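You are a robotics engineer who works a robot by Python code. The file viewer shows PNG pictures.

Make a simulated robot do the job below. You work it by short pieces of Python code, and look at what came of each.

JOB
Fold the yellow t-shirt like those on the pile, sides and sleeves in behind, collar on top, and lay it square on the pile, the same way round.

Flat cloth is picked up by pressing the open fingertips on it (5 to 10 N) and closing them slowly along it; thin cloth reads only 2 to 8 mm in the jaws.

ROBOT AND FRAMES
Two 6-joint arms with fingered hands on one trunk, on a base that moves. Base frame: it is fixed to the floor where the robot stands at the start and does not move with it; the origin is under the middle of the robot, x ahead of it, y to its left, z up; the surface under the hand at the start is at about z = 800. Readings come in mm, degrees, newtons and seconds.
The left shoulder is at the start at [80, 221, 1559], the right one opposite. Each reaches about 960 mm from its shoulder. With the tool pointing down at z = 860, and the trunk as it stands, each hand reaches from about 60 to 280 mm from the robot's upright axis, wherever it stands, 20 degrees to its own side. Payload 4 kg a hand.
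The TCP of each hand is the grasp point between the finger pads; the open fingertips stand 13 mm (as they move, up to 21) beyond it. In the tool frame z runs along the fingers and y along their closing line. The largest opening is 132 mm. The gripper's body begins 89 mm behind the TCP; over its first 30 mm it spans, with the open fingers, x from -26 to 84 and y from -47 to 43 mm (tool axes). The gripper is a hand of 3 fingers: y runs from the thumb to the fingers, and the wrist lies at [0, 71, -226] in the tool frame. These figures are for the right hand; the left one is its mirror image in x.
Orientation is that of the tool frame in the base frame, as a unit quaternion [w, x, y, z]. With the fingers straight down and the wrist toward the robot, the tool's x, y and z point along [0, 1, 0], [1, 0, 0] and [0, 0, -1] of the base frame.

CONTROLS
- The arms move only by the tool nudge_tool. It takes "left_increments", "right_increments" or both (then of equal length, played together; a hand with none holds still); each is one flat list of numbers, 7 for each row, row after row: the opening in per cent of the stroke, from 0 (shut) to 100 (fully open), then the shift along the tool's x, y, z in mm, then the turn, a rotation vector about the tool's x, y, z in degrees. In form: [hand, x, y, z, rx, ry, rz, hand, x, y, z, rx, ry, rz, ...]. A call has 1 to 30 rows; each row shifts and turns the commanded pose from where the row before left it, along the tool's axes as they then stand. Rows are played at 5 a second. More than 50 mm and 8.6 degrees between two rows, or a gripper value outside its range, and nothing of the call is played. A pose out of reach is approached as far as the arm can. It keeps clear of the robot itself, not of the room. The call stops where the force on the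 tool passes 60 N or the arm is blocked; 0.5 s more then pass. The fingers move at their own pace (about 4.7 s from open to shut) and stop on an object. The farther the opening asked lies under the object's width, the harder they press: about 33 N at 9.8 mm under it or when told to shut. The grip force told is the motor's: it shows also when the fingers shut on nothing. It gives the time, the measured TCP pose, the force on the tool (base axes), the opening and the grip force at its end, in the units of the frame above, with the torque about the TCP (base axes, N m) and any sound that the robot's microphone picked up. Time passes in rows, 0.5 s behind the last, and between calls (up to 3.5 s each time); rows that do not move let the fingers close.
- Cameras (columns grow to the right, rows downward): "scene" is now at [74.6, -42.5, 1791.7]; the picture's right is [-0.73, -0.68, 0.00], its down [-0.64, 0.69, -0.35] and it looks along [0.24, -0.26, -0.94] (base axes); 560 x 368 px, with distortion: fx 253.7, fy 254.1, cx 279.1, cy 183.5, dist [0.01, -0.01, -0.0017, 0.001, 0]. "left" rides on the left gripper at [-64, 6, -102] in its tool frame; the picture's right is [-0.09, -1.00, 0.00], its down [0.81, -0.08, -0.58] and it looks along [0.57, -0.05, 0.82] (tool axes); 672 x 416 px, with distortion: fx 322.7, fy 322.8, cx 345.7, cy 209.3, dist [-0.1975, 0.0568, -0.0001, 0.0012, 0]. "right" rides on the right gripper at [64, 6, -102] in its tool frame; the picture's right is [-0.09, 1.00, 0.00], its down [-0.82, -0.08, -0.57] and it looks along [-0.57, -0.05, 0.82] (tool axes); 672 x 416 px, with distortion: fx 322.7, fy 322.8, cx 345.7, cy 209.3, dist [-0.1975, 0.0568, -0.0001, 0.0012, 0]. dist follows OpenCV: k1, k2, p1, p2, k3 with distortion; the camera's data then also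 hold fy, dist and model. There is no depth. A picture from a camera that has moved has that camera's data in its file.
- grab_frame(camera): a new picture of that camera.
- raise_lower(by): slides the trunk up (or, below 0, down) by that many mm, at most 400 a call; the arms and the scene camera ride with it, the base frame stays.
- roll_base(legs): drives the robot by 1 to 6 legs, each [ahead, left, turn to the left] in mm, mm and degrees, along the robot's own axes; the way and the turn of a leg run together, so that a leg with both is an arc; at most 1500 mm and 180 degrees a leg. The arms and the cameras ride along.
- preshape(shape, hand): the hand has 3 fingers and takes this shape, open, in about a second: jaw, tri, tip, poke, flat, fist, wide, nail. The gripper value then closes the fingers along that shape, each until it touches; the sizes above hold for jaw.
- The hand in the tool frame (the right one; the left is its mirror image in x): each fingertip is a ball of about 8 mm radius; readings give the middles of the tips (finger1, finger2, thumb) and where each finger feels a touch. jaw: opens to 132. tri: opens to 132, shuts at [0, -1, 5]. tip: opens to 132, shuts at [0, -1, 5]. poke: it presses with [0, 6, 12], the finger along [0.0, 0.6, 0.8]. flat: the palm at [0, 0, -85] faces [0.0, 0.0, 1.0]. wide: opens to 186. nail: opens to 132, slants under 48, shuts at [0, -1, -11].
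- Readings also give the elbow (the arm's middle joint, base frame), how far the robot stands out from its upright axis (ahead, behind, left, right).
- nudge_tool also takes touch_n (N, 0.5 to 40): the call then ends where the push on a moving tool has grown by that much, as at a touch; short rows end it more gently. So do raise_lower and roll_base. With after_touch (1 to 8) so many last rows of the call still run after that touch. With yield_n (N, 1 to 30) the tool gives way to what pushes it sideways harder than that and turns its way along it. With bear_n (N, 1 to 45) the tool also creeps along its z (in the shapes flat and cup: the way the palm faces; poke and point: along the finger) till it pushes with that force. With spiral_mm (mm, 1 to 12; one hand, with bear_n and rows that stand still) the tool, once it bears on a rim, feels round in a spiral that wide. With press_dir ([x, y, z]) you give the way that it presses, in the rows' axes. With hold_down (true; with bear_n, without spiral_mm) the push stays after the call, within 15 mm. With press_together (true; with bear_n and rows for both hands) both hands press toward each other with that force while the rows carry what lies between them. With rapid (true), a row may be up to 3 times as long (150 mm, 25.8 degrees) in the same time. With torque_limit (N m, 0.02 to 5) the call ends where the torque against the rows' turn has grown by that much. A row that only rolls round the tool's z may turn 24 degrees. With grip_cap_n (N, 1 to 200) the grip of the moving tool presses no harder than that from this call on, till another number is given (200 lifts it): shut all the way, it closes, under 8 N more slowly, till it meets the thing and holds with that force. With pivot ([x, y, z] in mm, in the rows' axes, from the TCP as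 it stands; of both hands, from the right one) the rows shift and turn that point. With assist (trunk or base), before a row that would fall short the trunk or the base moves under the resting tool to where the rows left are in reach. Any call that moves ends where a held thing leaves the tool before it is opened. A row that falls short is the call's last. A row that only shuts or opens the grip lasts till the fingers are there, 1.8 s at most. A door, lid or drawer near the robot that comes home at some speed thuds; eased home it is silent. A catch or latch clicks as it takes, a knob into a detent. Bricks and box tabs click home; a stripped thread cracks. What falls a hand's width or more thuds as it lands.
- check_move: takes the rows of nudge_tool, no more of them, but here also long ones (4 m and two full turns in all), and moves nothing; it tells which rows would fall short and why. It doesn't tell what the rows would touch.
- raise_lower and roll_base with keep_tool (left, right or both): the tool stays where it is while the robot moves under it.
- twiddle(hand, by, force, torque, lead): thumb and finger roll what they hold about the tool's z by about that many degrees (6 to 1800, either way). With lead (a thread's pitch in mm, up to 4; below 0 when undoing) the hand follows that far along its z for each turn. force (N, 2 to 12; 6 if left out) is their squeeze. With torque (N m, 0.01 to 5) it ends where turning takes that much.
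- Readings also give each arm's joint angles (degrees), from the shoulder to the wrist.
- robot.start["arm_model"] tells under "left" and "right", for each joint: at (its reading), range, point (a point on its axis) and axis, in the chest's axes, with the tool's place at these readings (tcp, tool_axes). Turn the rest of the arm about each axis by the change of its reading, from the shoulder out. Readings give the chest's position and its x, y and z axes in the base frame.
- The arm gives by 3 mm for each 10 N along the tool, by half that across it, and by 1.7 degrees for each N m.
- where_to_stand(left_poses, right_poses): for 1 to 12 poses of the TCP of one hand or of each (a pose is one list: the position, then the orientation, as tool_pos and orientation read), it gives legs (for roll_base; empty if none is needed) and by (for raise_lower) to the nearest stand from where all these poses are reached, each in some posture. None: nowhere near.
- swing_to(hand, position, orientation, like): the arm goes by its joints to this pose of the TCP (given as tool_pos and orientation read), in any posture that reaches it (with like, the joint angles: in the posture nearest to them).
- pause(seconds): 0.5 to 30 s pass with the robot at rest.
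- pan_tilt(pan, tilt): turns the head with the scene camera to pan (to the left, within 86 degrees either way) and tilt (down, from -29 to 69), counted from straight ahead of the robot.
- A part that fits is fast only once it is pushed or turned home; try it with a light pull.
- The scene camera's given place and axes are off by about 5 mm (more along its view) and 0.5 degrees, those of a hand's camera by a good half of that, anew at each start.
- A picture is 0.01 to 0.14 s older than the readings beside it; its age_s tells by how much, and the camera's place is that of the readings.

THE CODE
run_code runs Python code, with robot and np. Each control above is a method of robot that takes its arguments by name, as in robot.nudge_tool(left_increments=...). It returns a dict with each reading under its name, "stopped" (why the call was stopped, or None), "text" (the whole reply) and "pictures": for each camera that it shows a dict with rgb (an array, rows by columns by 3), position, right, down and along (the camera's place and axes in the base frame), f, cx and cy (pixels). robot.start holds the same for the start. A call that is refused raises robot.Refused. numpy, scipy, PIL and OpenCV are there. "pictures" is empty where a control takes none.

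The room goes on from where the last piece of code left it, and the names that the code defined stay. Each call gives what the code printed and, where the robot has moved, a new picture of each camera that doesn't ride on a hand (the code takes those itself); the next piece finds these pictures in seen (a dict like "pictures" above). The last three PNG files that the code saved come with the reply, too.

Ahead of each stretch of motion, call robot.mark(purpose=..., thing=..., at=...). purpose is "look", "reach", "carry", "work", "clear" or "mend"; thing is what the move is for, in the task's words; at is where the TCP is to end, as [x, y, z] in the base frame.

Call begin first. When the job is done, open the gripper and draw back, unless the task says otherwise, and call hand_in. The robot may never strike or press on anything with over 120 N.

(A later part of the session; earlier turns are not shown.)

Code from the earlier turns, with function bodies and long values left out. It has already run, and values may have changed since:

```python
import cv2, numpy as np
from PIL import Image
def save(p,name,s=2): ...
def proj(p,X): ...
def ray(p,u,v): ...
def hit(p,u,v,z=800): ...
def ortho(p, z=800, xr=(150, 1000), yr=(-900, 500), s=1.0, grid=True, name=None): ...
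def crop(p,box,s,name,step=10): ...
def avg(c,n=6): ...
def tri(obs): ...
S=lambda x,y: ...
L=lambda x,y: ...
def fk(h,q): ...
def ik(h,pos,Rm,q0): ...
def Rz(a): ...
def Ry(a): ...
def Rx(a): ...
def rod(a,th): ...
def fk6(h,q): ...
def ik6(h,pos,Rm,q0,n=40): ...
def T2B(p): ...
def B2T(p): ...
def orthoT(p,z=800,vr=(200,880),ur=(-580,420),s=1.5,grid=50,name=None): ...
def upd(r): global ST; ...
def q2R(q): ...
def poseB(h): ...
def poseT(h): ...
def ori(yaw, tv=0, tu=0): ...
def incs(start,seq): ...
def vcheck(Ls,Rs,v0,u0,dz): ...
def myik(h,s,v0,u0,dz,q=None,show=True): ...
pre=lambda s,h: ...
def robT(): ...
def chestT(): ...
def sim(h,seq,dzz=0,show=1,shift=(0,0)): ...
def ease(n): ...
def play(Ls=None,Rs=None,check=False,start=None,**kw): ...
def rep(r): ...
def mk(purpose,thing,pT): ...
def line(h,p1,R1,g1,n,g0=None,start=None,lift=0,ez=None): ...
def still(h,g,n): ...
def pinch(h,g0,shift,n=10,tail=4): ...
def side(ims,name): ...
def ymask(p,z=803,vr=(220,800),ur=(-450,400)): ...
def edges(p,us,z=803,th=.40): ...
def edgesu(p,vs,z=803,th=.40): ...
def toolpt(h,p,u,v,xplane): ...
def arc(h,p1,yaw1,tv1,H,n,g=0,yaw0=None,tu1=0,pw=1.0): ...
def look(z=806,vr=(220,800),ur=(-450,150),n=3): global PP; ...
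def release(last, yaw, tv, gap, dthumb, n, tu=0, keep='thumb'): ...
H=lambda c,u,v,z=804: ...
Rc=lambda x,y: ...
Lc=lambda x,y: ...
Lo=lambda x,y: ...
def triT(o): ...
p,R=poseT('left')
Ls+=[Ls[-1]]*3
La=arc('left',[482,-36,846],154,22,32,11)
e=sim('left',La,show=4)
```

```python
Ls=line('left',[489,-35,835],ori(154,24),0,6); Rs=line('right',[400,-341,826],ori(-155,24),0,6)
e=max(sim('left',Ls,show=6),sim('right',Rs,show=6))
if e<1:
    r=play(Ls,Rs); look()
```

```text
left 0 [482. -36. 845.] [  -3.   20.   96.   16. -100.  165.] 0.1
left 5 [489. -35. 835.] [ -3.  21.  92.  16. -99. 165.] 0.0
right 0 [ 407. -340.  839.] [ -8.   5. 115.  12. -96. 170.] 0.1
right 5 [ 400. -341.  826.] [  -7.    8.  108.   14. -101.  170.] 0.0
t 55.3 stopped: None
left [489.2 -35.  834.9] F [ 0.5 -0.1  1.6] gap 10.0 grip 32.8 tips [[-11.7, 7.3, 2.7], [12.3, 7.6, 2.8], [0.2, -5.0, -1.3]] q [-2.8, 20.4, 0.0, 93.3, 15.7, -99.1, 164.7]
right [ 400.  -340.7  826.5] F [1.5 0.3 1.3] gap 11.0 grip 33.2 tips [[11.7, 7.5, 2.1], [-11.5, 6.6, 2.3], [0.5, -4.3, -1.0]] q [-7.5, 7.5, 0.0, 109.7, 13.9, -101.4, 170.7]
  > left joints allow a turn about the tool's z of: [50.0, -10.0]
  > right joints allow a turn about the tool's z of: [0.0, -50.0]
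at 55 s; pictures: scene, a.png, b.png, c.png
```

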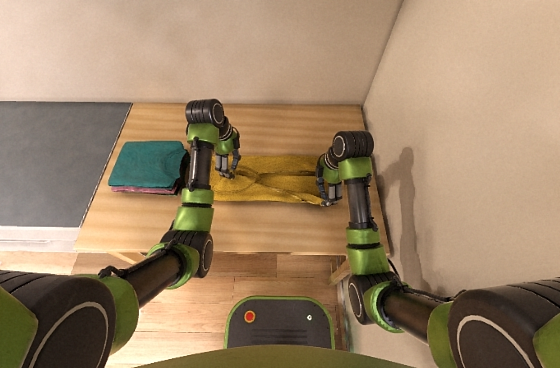

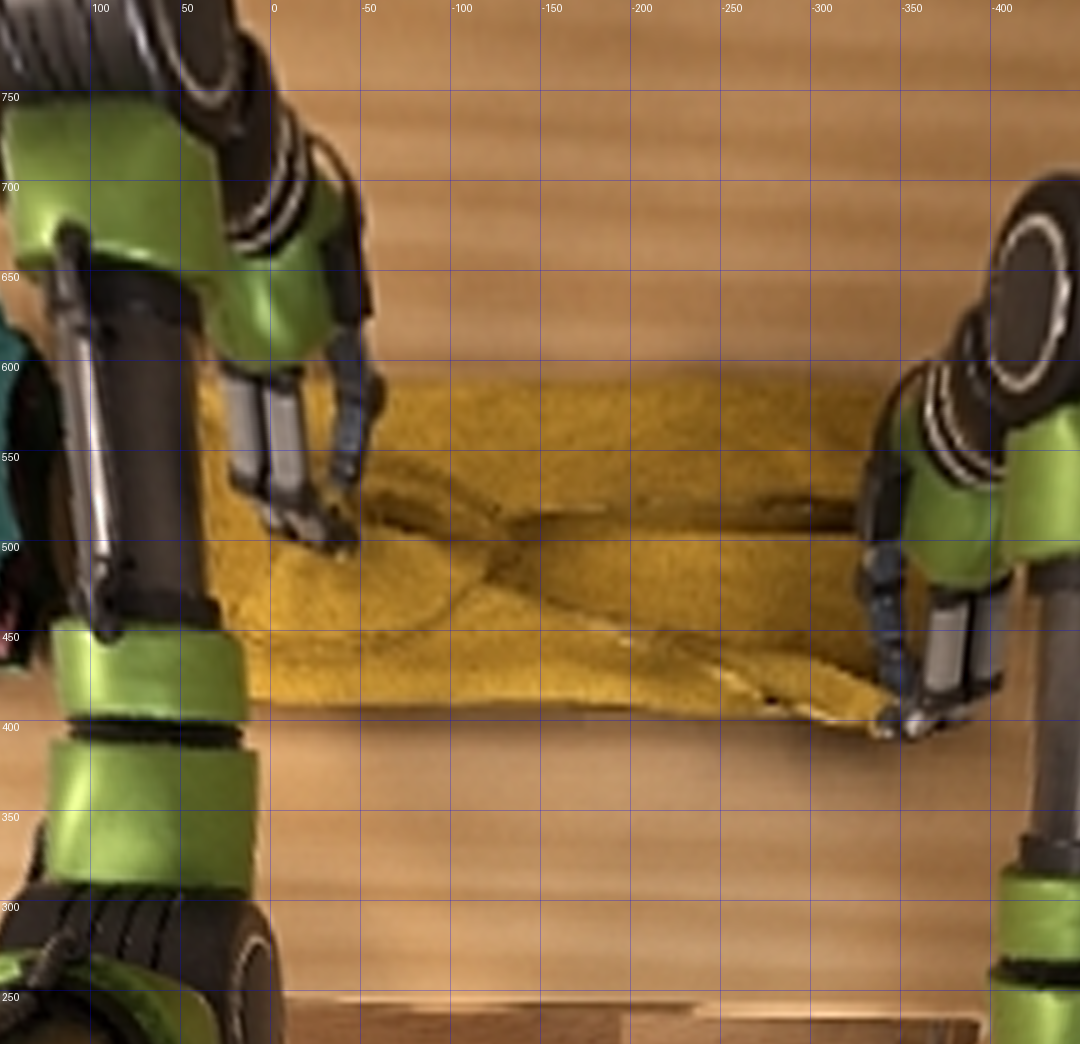

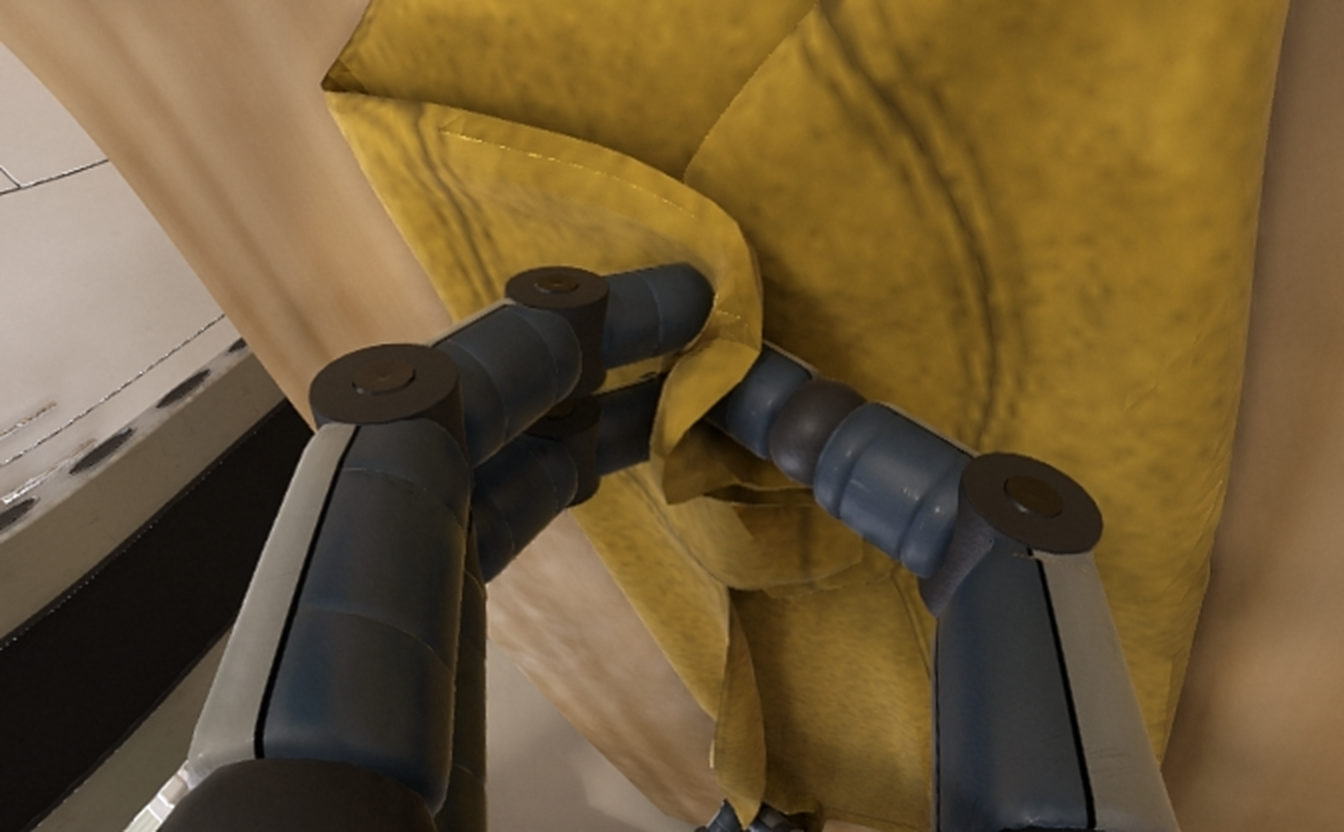

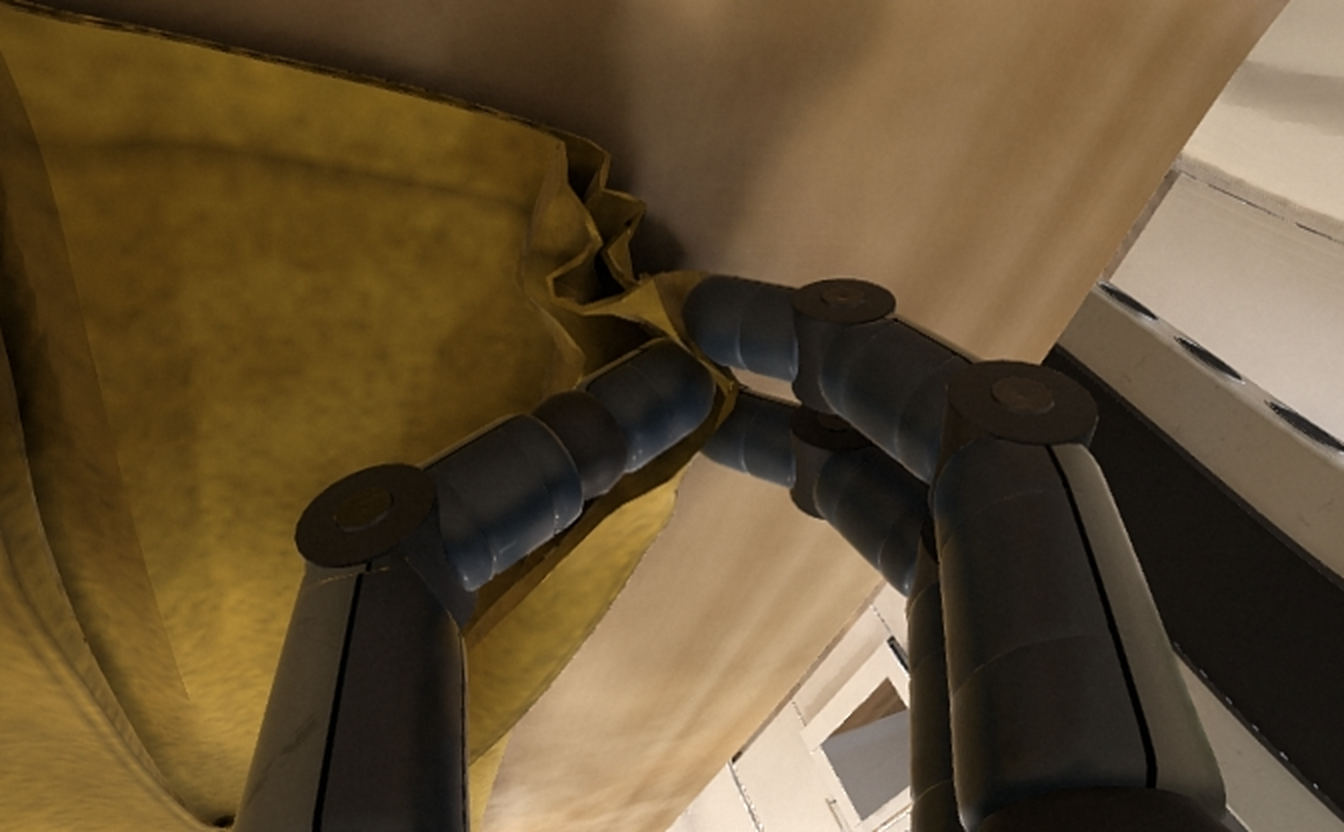

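```python
Rs=arc('right',[446,-344,833],-154,26,16,9)
pl,Rl=poseT('left')
Ls=release((pl,Rl,0),156,0,36,[12,0,-3],9,keep='fingers')
e=max(sim('left',Ls,show=4),sim('right',Rs,show=4))
if e<1:
    mk("work","yellow t-shirt, lay near side down",Rs[-1][0])
    r=play(Ls,Rs); look()
```

```text
left 0 [492. -36. 834.] [ -3.  20.  94.  15. -97. 164.] 0.0
left 4 [506. -40. 833.] [ -4.  15. 100.  14. -88. 163.] 0.0
left 8 [519. -43. 834.] [ -5.  11. 105.  13. -78. 162.] 0.0
right 0 [ 400. -341.  830.] [  -7.    8.  109.   14. -102.  171.] 0.0
right 4 [ 429. -343.  846.] [  -6.   14.  104.   15. -104.  170.] 0.0
right 8 [ 446. -344.  833.] [  -6.   16.   99.   16. -102.  169.] 0.0
t 57.5 stopped: None
left [519.4 -42.2 833.8] F [-0.8 -0.  -0.1] gap 34.5 grip 0.1 tips [[-12.2, 26.5, 4.7], [12.6, 25.7, 5.2], [-0.3, -27.3, 4.0]] q [-4.2, 10.6, 0.0, 105.8, 13.0, -78.4, 162.1]
right [ 446.1 -344.   832.6] F [ 1.1 -0.3  1.5] gap 11.0 grip 33.0 tips [[11.7, 7.5, 2.1], [-11.5, 6.6, 2.3], [0.5, -4.3, -1.0]] q [-5.8, 15.7, 0.0, 99.4, 15.8, -102.1, 168.9]
  > left joints allow a turn about the tool's z of: [80.0, -10.0]
  > right joints allow a turn about the tool's z of: [0.0, -50.0]
at 58 s; pictures: scene, a.png, b.png, c.png
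```

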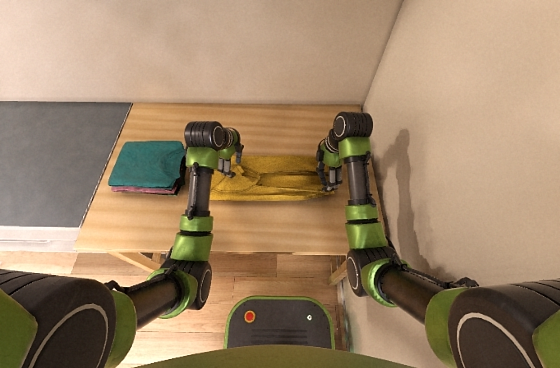

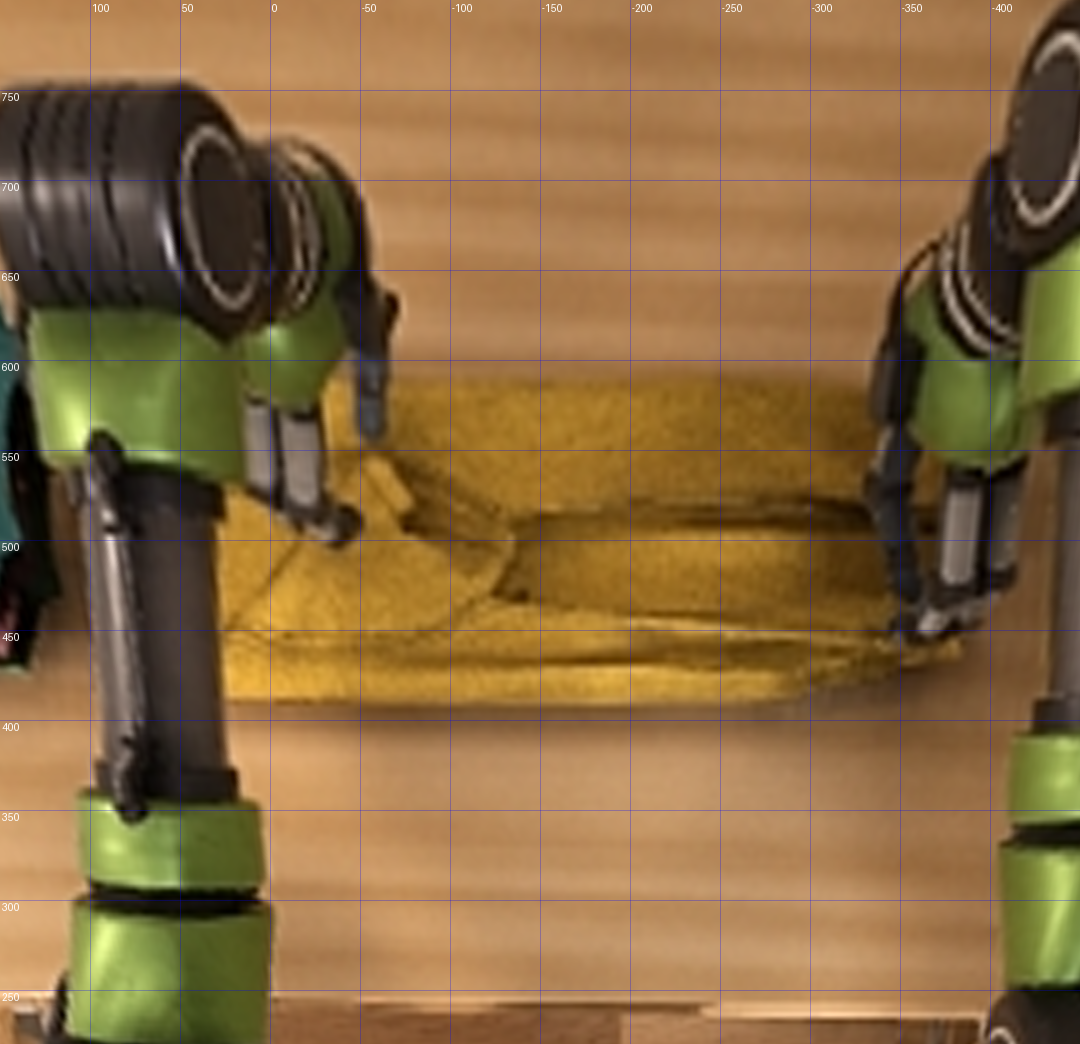

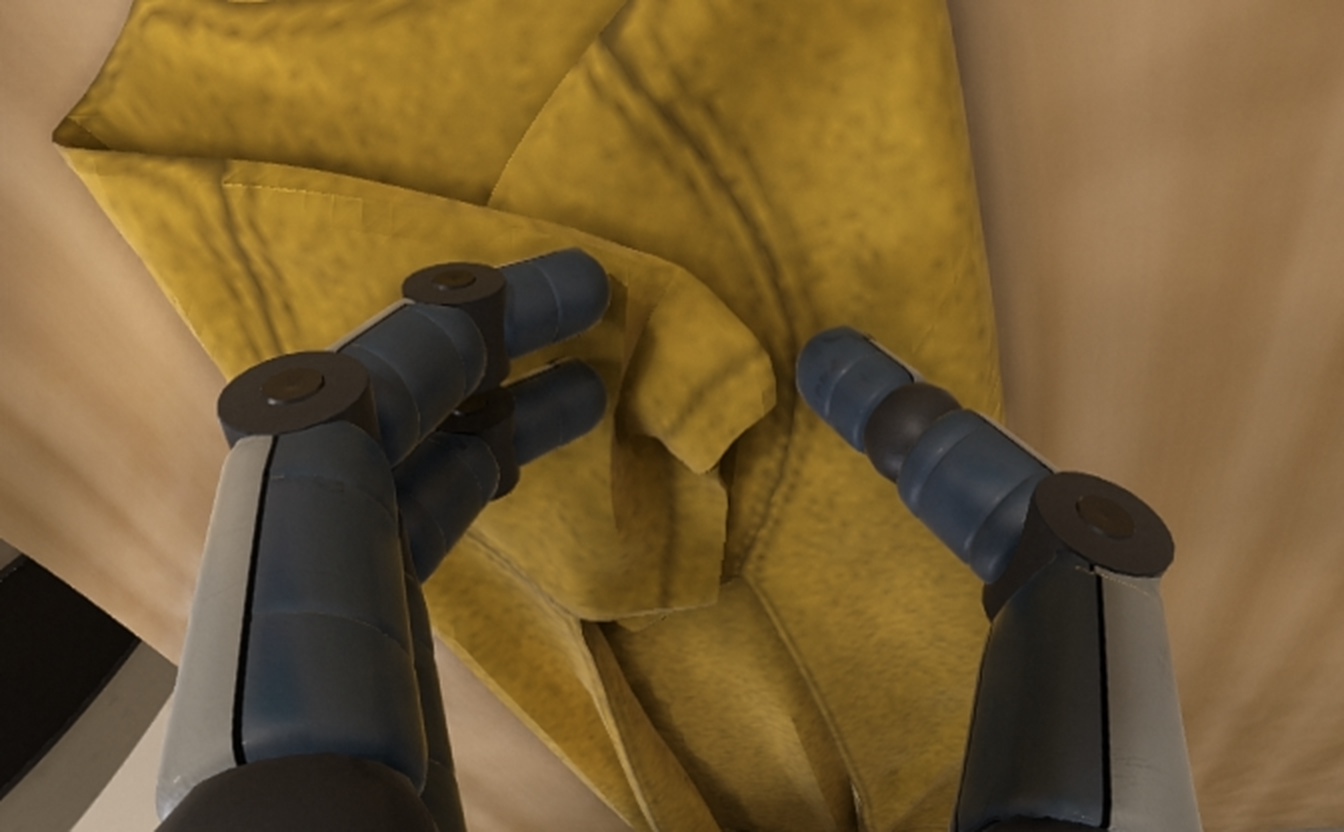

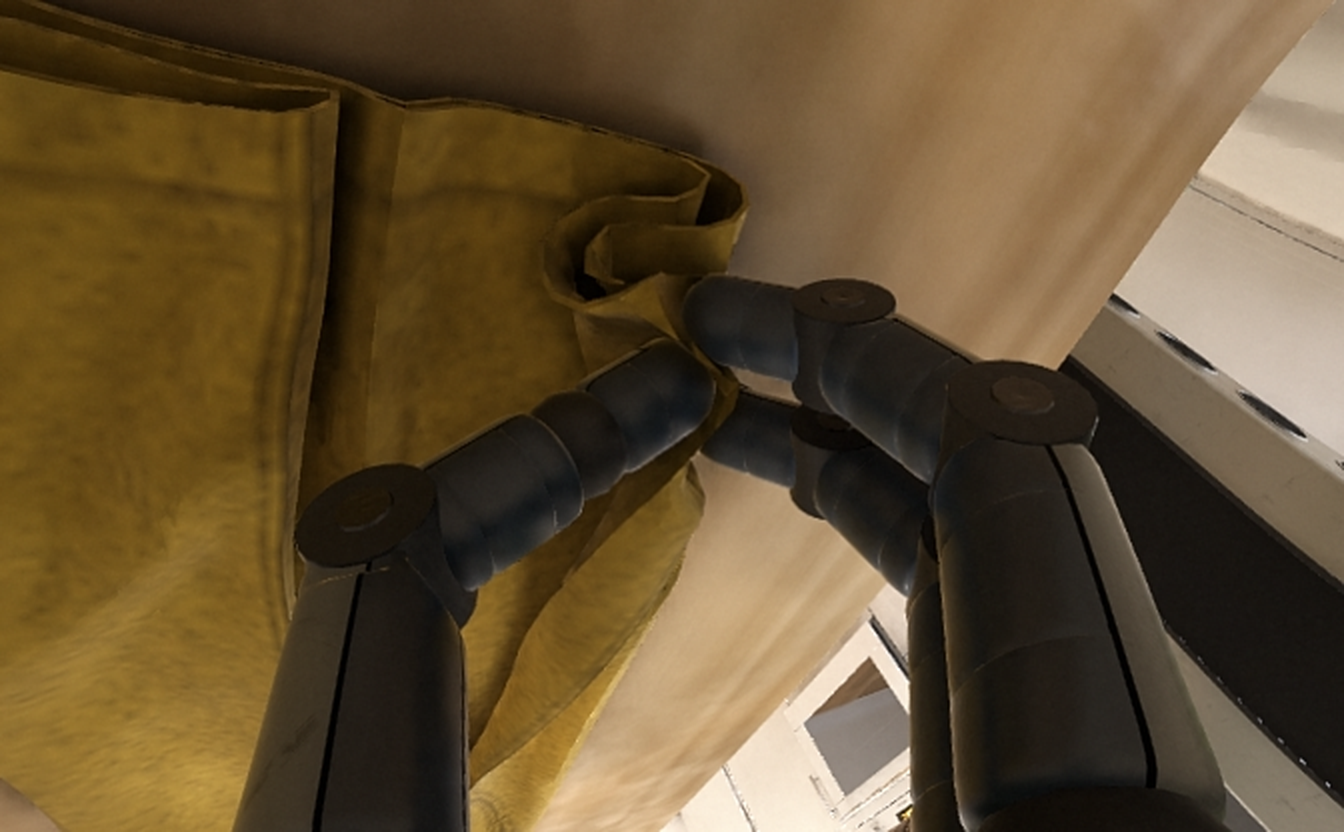

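```python
Rs=line('right',[419,-345,825],ori(-155,20),0,5)
Rs+=release(Rs[-1],-157,14,28,[-10,-3,-6],7,keep='thumb')
Ls=line('left',[592,-46,836],ori(156,-6),27,12)
e=max(sim('left',Ls,show=4),sim('right',Rs,show=4))
print(Rs[-1][0]+Rs[-1][1]@np.array([0,-22,4]),Rs[-1][0]+Rs[-1][1]@np.array([0,22,5]))
if e<1:
    mk("work","yellow t-shirt, straighten near fold",Rs[-1][0])
    r=play(Ls,Rs); look()
```

```text
left 0 [523. -42. 834.] [ -4.  11. 104.  13. -78. 162.] 0.1
left 4 [547. -44. 835.] [ -5.  14. 101.  13. -75. 161.] 0.1
left 8 [580. -45. 836.] [ -5.  17.  96.  13. -70. 160.] 0.1
left 11 [592. -46. 836.] [ -5.  18.  94.  13. -68. 160.] 0.0
right 0 [ 443. -344.  832.] [  -6.   15.  100.   16. -101.  169.] 0.0
right 4 [ 419. -345.  825.] [ -6.   8. 108.  14. -97. 169.] 0.1
right 8 [ 405. -350.  824.] [ -6.   4. 113.  13. -95. 169.] 0.1
right 11 [ 394. -354.  822.] [ -6.   1. 117.  12. -93. 169.] 0.1
[ 412.94202036 -345.46429043  813.32017019] [ 373.40097375 -362.65646008  822.14824674]
t 60.5 stopped: None
left [591.9 -46.6 835.6] F [-0.3 -0.6 -0.5] gap 34.5 grip 0.0 tips [[-12.2, 26.5, 4.7], [12.6, 25.7, 5.2], [-0.3, -27.3, 4.0]] q [-4.5, 17.4, 0.0, 95.2, 12.9, -68.9, 159.6]
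right [ 394.1 -354.6  822.3] F [1.3 0.1 0.5] gap 27.8 grip 0.2 tips [[11.7, 21.9, 5.4], [-11.5, 22.3, 4.7], [-0.2, -22.6, 3.5]] q [-6.4, 0.4, 0.0, 117.8, 12.1, -92.9, 168.5]
  > left joints allow a turn about the tool's z of: [90.0, -10.0]
  > right joints allow a turn about the tool's z of: [0.0, -60.0]
at 61 s; pictures: scene, a.png, b.png, c.png
```

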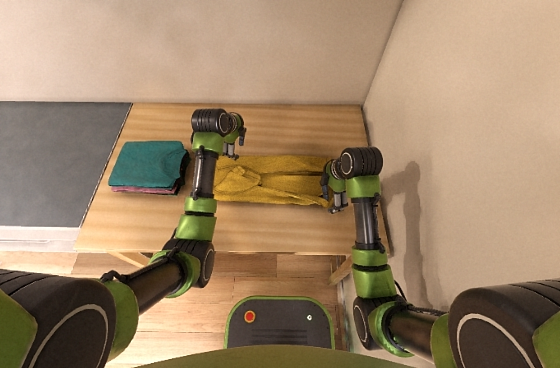

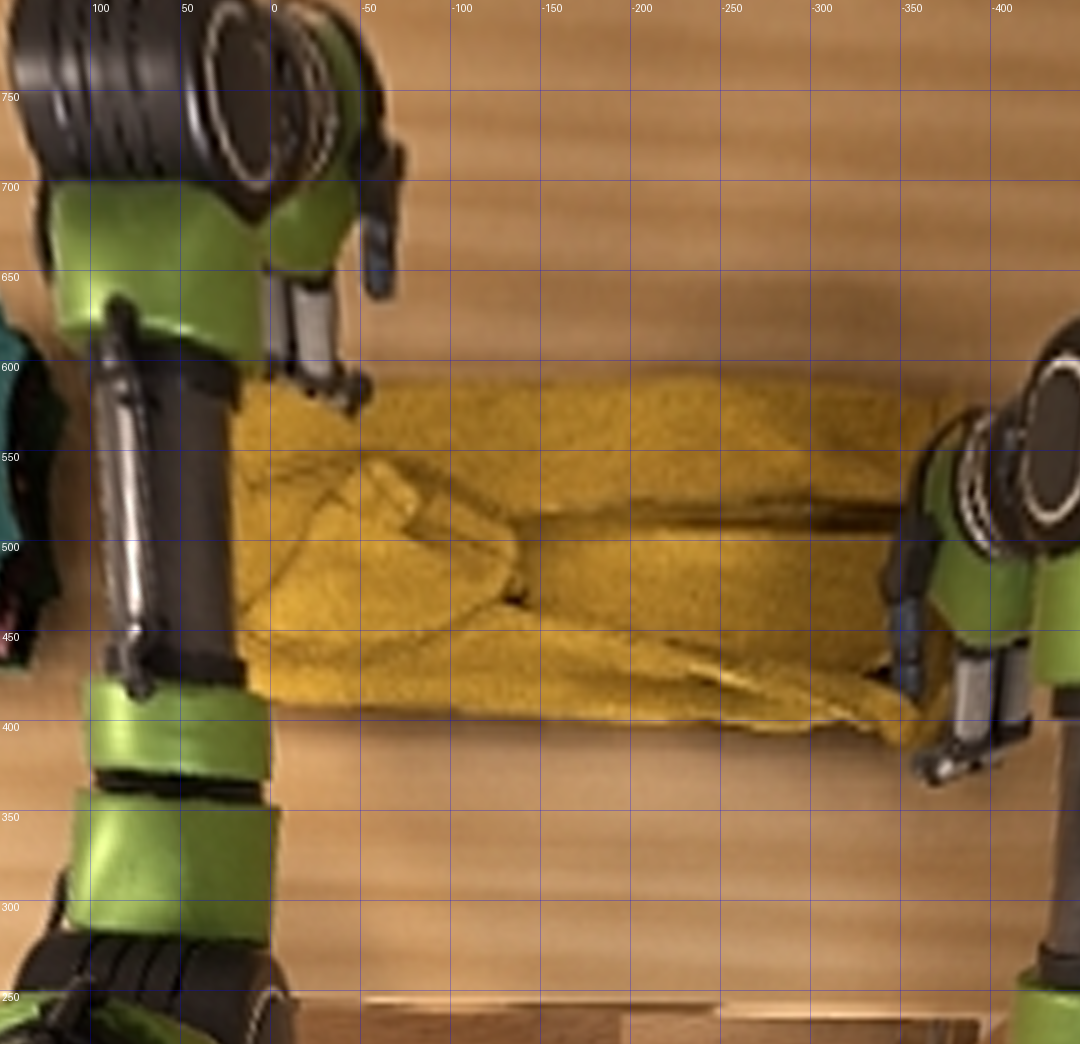

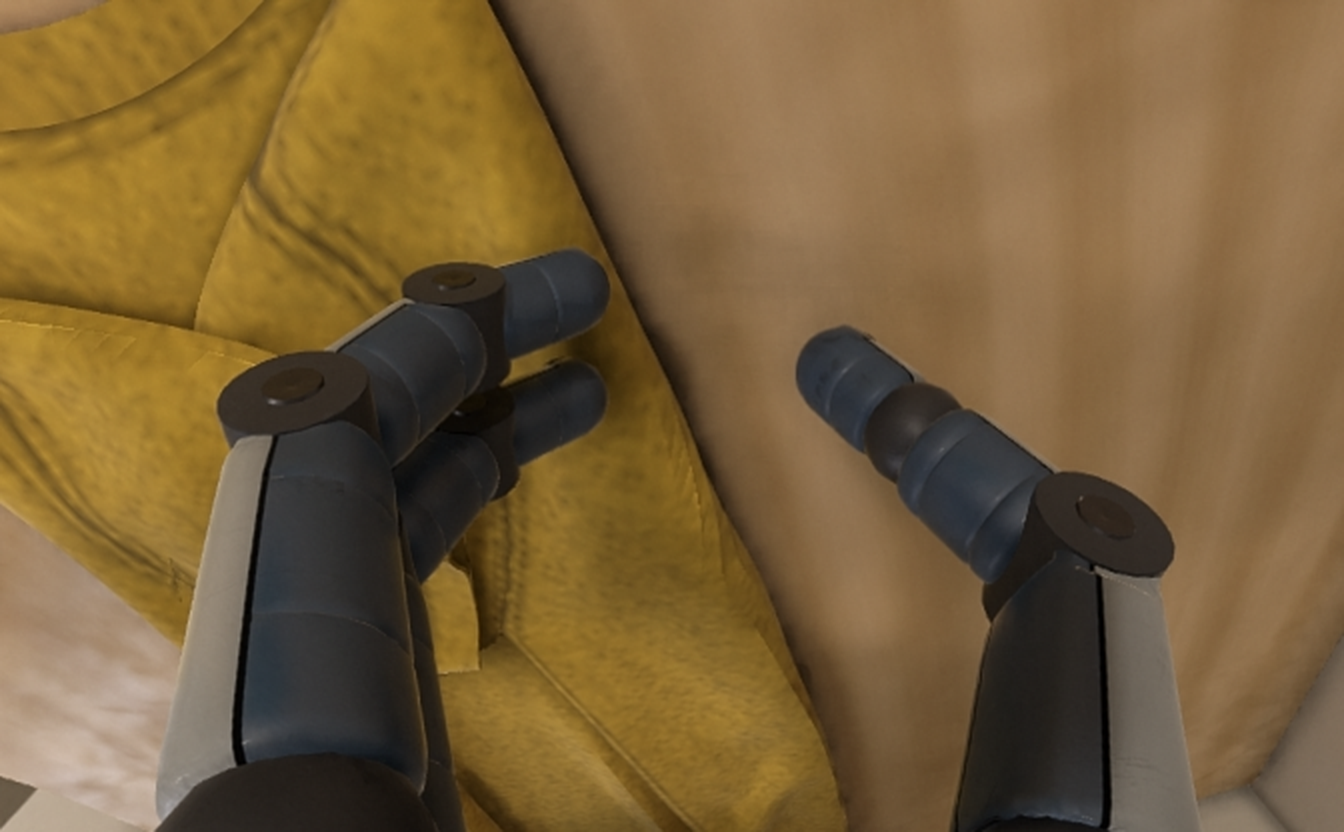

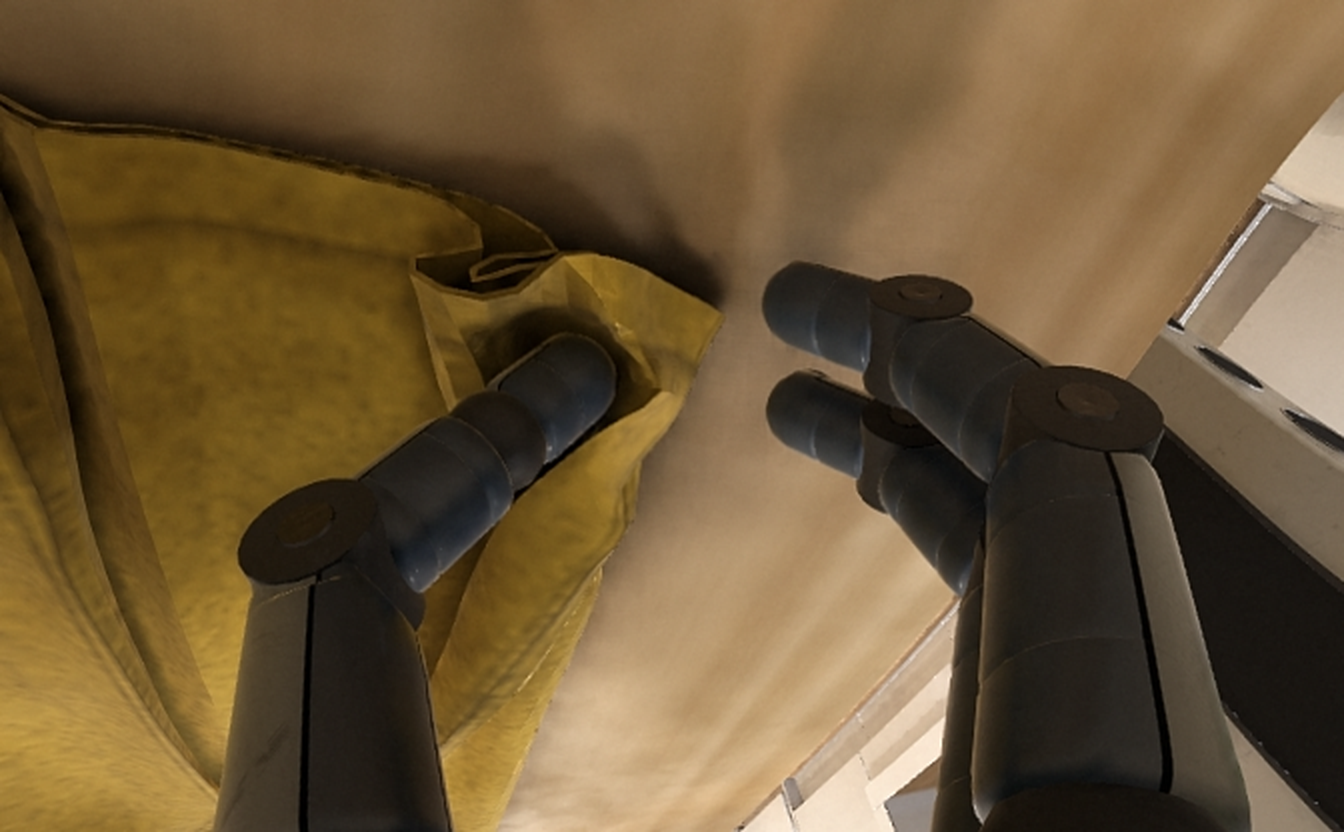

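```python
print('corner',H('right',722,317,811),H('right',722,317,806),'fold',H('right',555,245,808),'apex',H('right',412,262,815))
def viaF(pts,yaw,g,yoff,zoff=5):
    out=[]
    for (v,u,z,tv) in pts:
        R=ori(yaw,tv); out.append((np.array([v,u,z])-R@np.array([0,yoff,zoff]),R,g))
    return out
pts=[(371,-362,826,8),(367,-360,824,1),(362,-358,819,-6),(358,-356,813,-13),(360,-355,810.5,-18),(368,-355,810.5,-18),(377,-355,811,-18),(386,-355,814,-18),(394,-355,820,-18),(402,-355,826,-18)]
Rs=viaF(pts,-160,22,22.5)
e=sim('right',Rs,show=3)
if e<1:
    mk("mend","yellow t-shirt, near hem corner",Rs[-1][0])
    r=play(None,Rs); look()
```

```text
corner [ 386.5 -363.9  811. ] [ 384.1 -361.5  806. ] fold [ 420.8 -370.8  808. ] apex [ 444.5 -366.5  815. ]
right 0 [ 393. -354.  828.] [ -7.  -3. 122.   9. -87. 171.] 0.0
right 3 [ 377. -348.  823.] [-12. -20. 131.   4. -59. 170.] 0.0
right 6 [ 396. -347.  822.] [-12. -20. 129.   3. -52. 169.] 0.1
right 9 [ 421. -347.  837.] [-11. -15. 128.   4. -56. 168.] 0.1
t 63.7 stopped: None
left [592.  -46.7 835.7] F [-0.4 -0.4 -0.6] gap 34.5 grip 0.1 tips [[-12.2, 26.5, 4.7], [12.6, 25.7, 5.2], [-0.3, -27.3, 4.0]] q [-4.5, 17.5, 0.0, 95.1, 12.9, -68.9, 159.6]
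right [ 420.5 -346.7  837.3] F [-1.4  0.2 -0.7] gap 28.2 grip 0.2 tips [[11.7, 21.9, 5.4], [-11.9, 23.4, 5.5], [-0.2, -22.6, 3.5]] q [-11.7, -15.4, 0.0, 128.5, 3.0, -56.2, 169.1]
  > right joints allow a turn about the tool's z of: [0.0, -90.0]
at 64 s; pictures: scene, a.png, b.png, c.png
```

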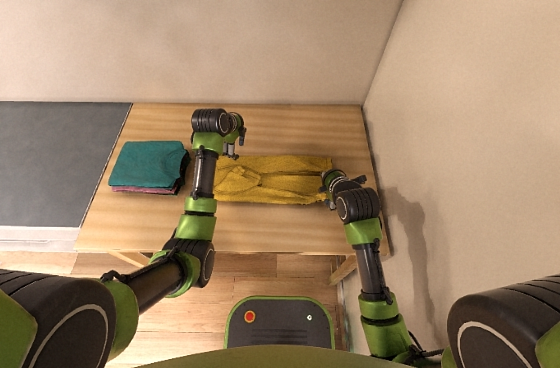

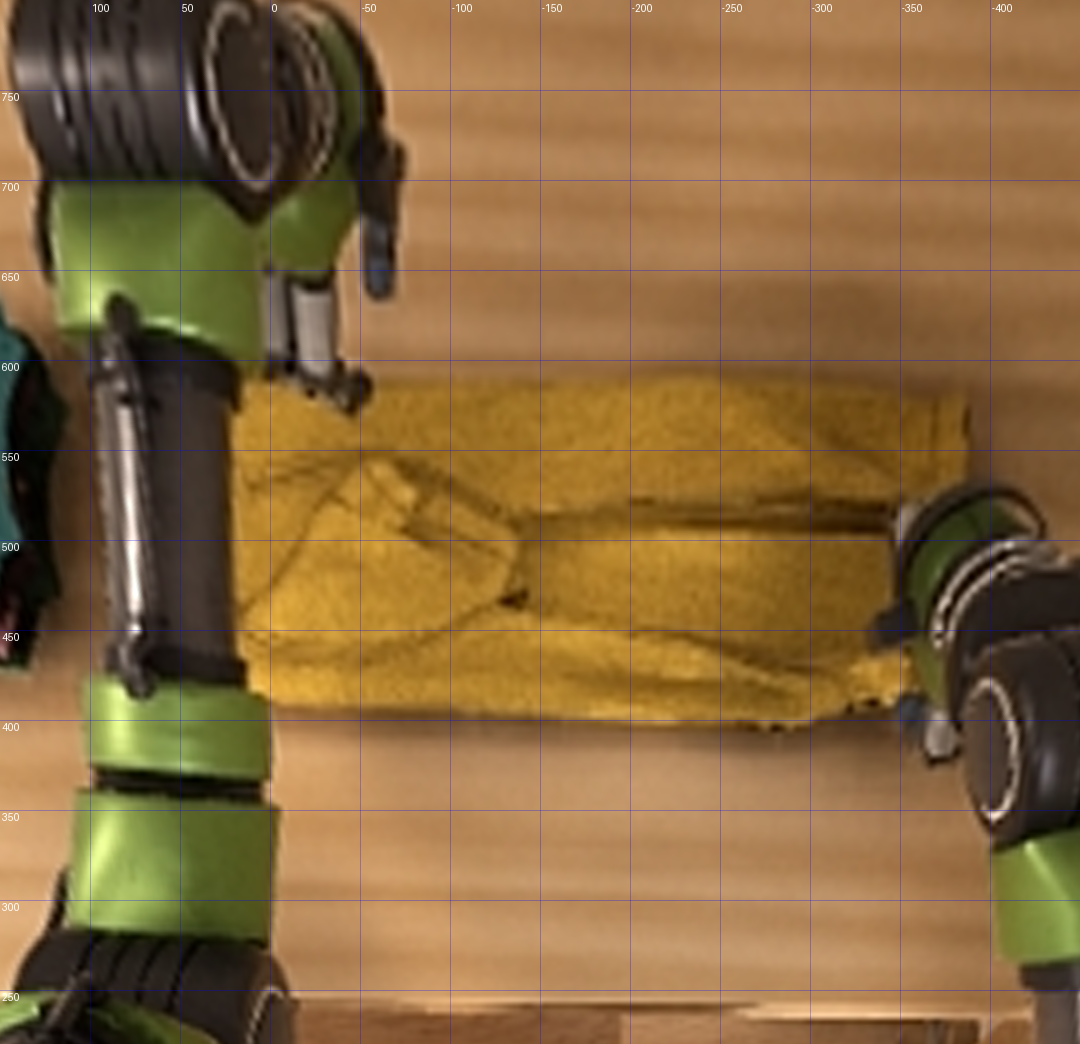

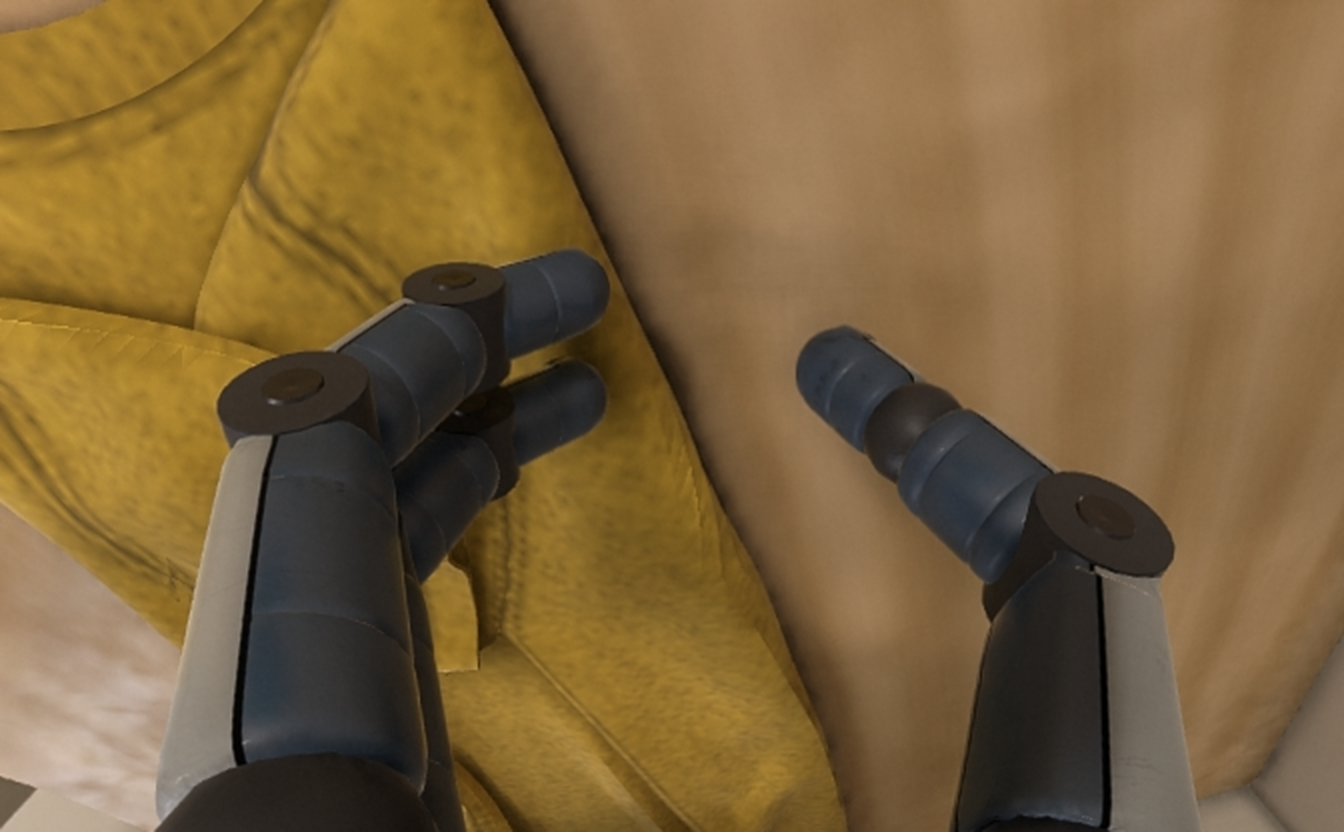

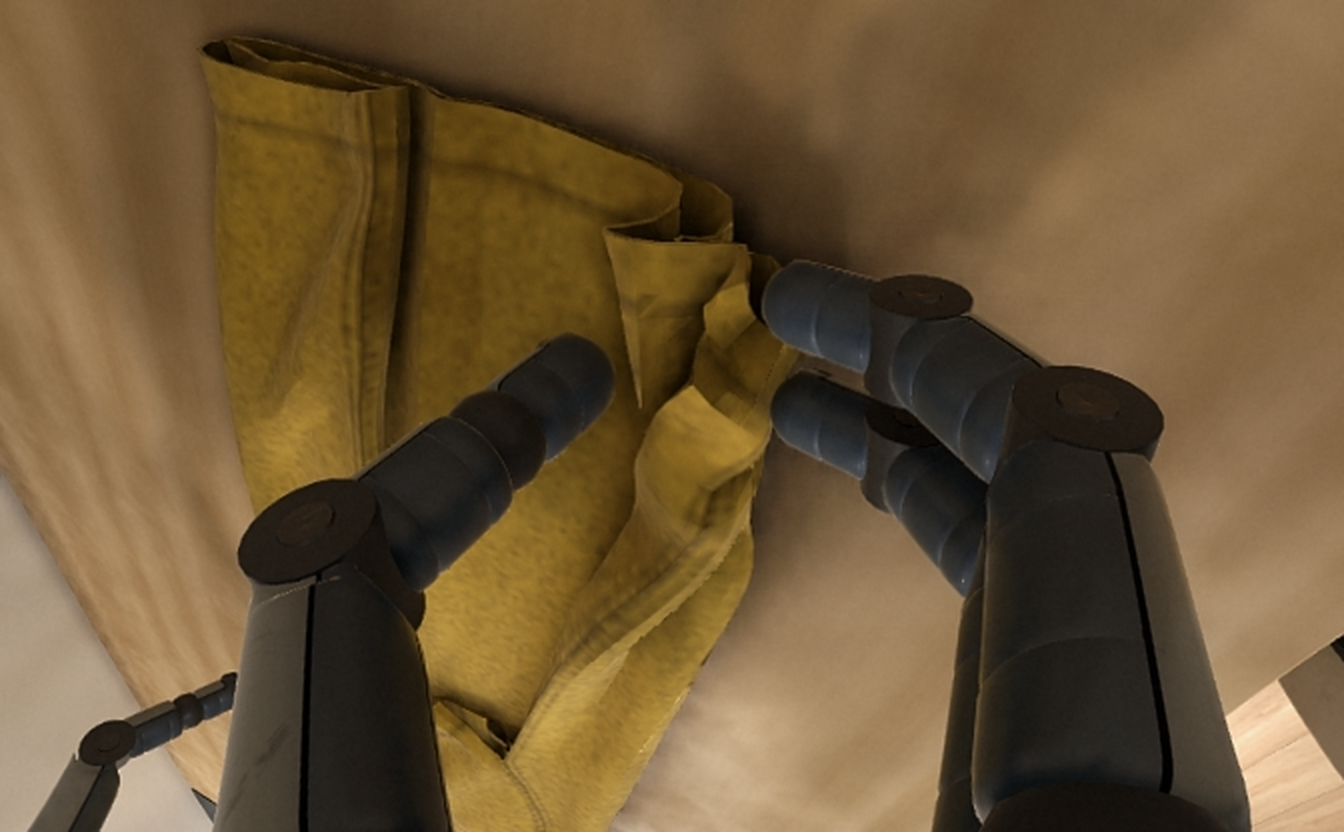

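```python
print('fold outer',H('right',732,205,808),'far fold',H('right',200,48,810),'apex',H('right',606,232,815),'top end',H('right',746,245,817))
for z in (815,822,830,838): print(z,H('right',693,387,z),H('right',762,440,z),H('right',740,285,z),H('right',795,350,z))
crop(PP['scene'],(295,180,345,215),24,'a.png',5)
Image.fromarray(PP['right']['rgb']).crop((270,70,440,330)).resize((170*4,260*4),Image.BICUBIC).save('b.png')
```

```text
fold outer [ 427.2 -373.5  808. ] far fold [ 581.6 -373.9  810. ] apex [ 450.5 -361.   815. ] top end [ 420.6 -369.2  817. ]
815 [ 422.7 -333.   815. ] [ 403.7 -326.6  815. ] [ 419.6 -360.   815. ] [ 404.2 -350.7  815. ]
822 [ 421.6 -337.2  822. ] [ 403.6 -331.1  822. ] [ 418.7 -362.7  822. ] [ 404.1 -353.9  822. ]
830 [ 420.4 -342.   830. ] [ 403.6 -336.4  830. ] [ 417.6 -365.8  830. ] [ 404.1 -357.6  830. ]
838 [ 419.1 -346.8  838. ] [ 403.6 -341.6  838. ] [ 416.6 -368.9  838. ] [ 404.  -361.3  838. ]
at 64 s; pictures: a.png, b.png
```

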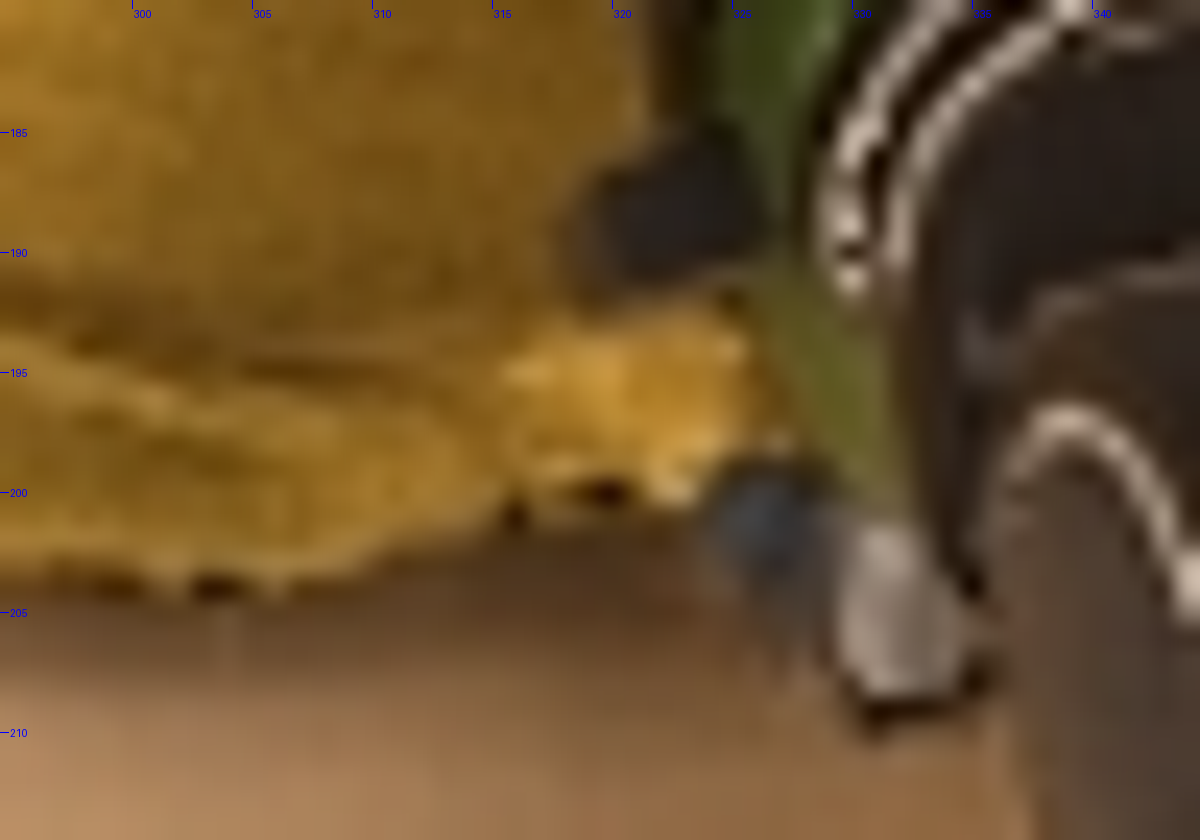

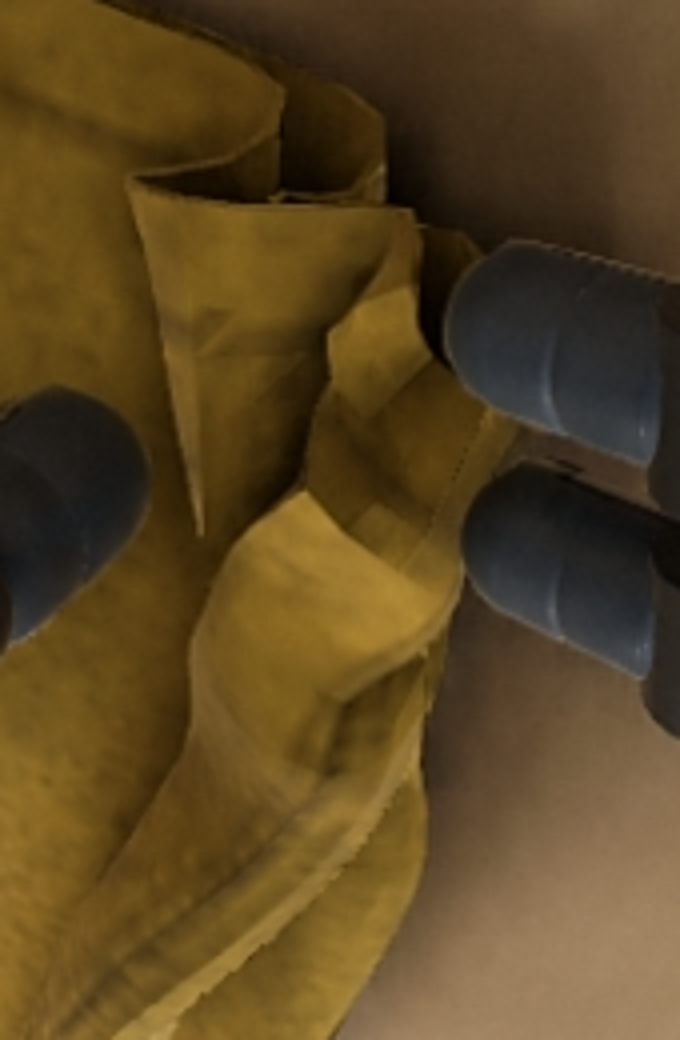

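```python
Rs=viaF([(394,-356,826,-16),(389,-357,822,-12),(388,-357,818,-9),(388,-357,816,-8)],-160,25,24)
p,R,_=Rs[-1]
Rs+=[(p+R[:,1]*4*i/7+np.array([0,0,-1.5*i/7]),R,25*(1-i/7)) for i in range(1,8)]; Rs+=[Rs[-1]]*3
print(p+R@np.array([0,-24,4]))
e=sim('right',Rs,show=3)
if e<1:
    mk("mend","yellow t-shirt, near hem corner",Rs[-1][0])
    r=play(None,Rs); look()
```

```text
[ 432.52711155 -340.58303312  823.267705  ]
right 0 [ 414. -348.  837.] [-11. -15. 128.   5. -59. 168.] 0.0
right 3 [ 410. -349.  824.] [ -9. -11. 125.   6. -68. 169.] 0.1
right 6 [ 408. -349.  823.] [ -9. -11. 126.   6. -67. 169.] 0.0
right 9 [ 406. -350.  822.] [ -9. -12. 126.   6. -67. 169.] 0.0
right 12 [ 406. -350.  822.] [ -9. -12. 126.   6. -67. 169.] 0.0
right 13 [ 406. -350.  822.] [ -9. -12. 126.   6. -67. 169.] 0.0
t 67.2 stopped: None
left [592.1 -46.7 835.7] F [-0.3 -0.1 -0.4] gap 34.5 grip 0.1 tips [[-12.2, 26.5, 4.7], [12.6, 25.7, 5.2], [-0.3, -27.3, 4.0]] q [-4.5, 17.5, 0.0, 95.1, 12.9, -68.9, 159.6]
right [ 406.1 -349.8  822. ] F [-0.2  1.  -0.1] gap 10.8 grip 32.7 tips [[11.9, 6.6, 3.5], [-12.0, 8.5, 3.2], [-0.3, -6.0, 0.3]] q [-9.8, -12.3, 0.0, 126.6, 6.1, -66.5, 168.7]
  > left_mean force: [-0.48, -0.11, -0.41]
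  > right_mean force: [0.1, 0.59, 0.19]
  > right joints allow a turn about the tool's z of: [0.0, -80.0]
at 67 s; pictures: scene, a.png, b.png, c.png
```

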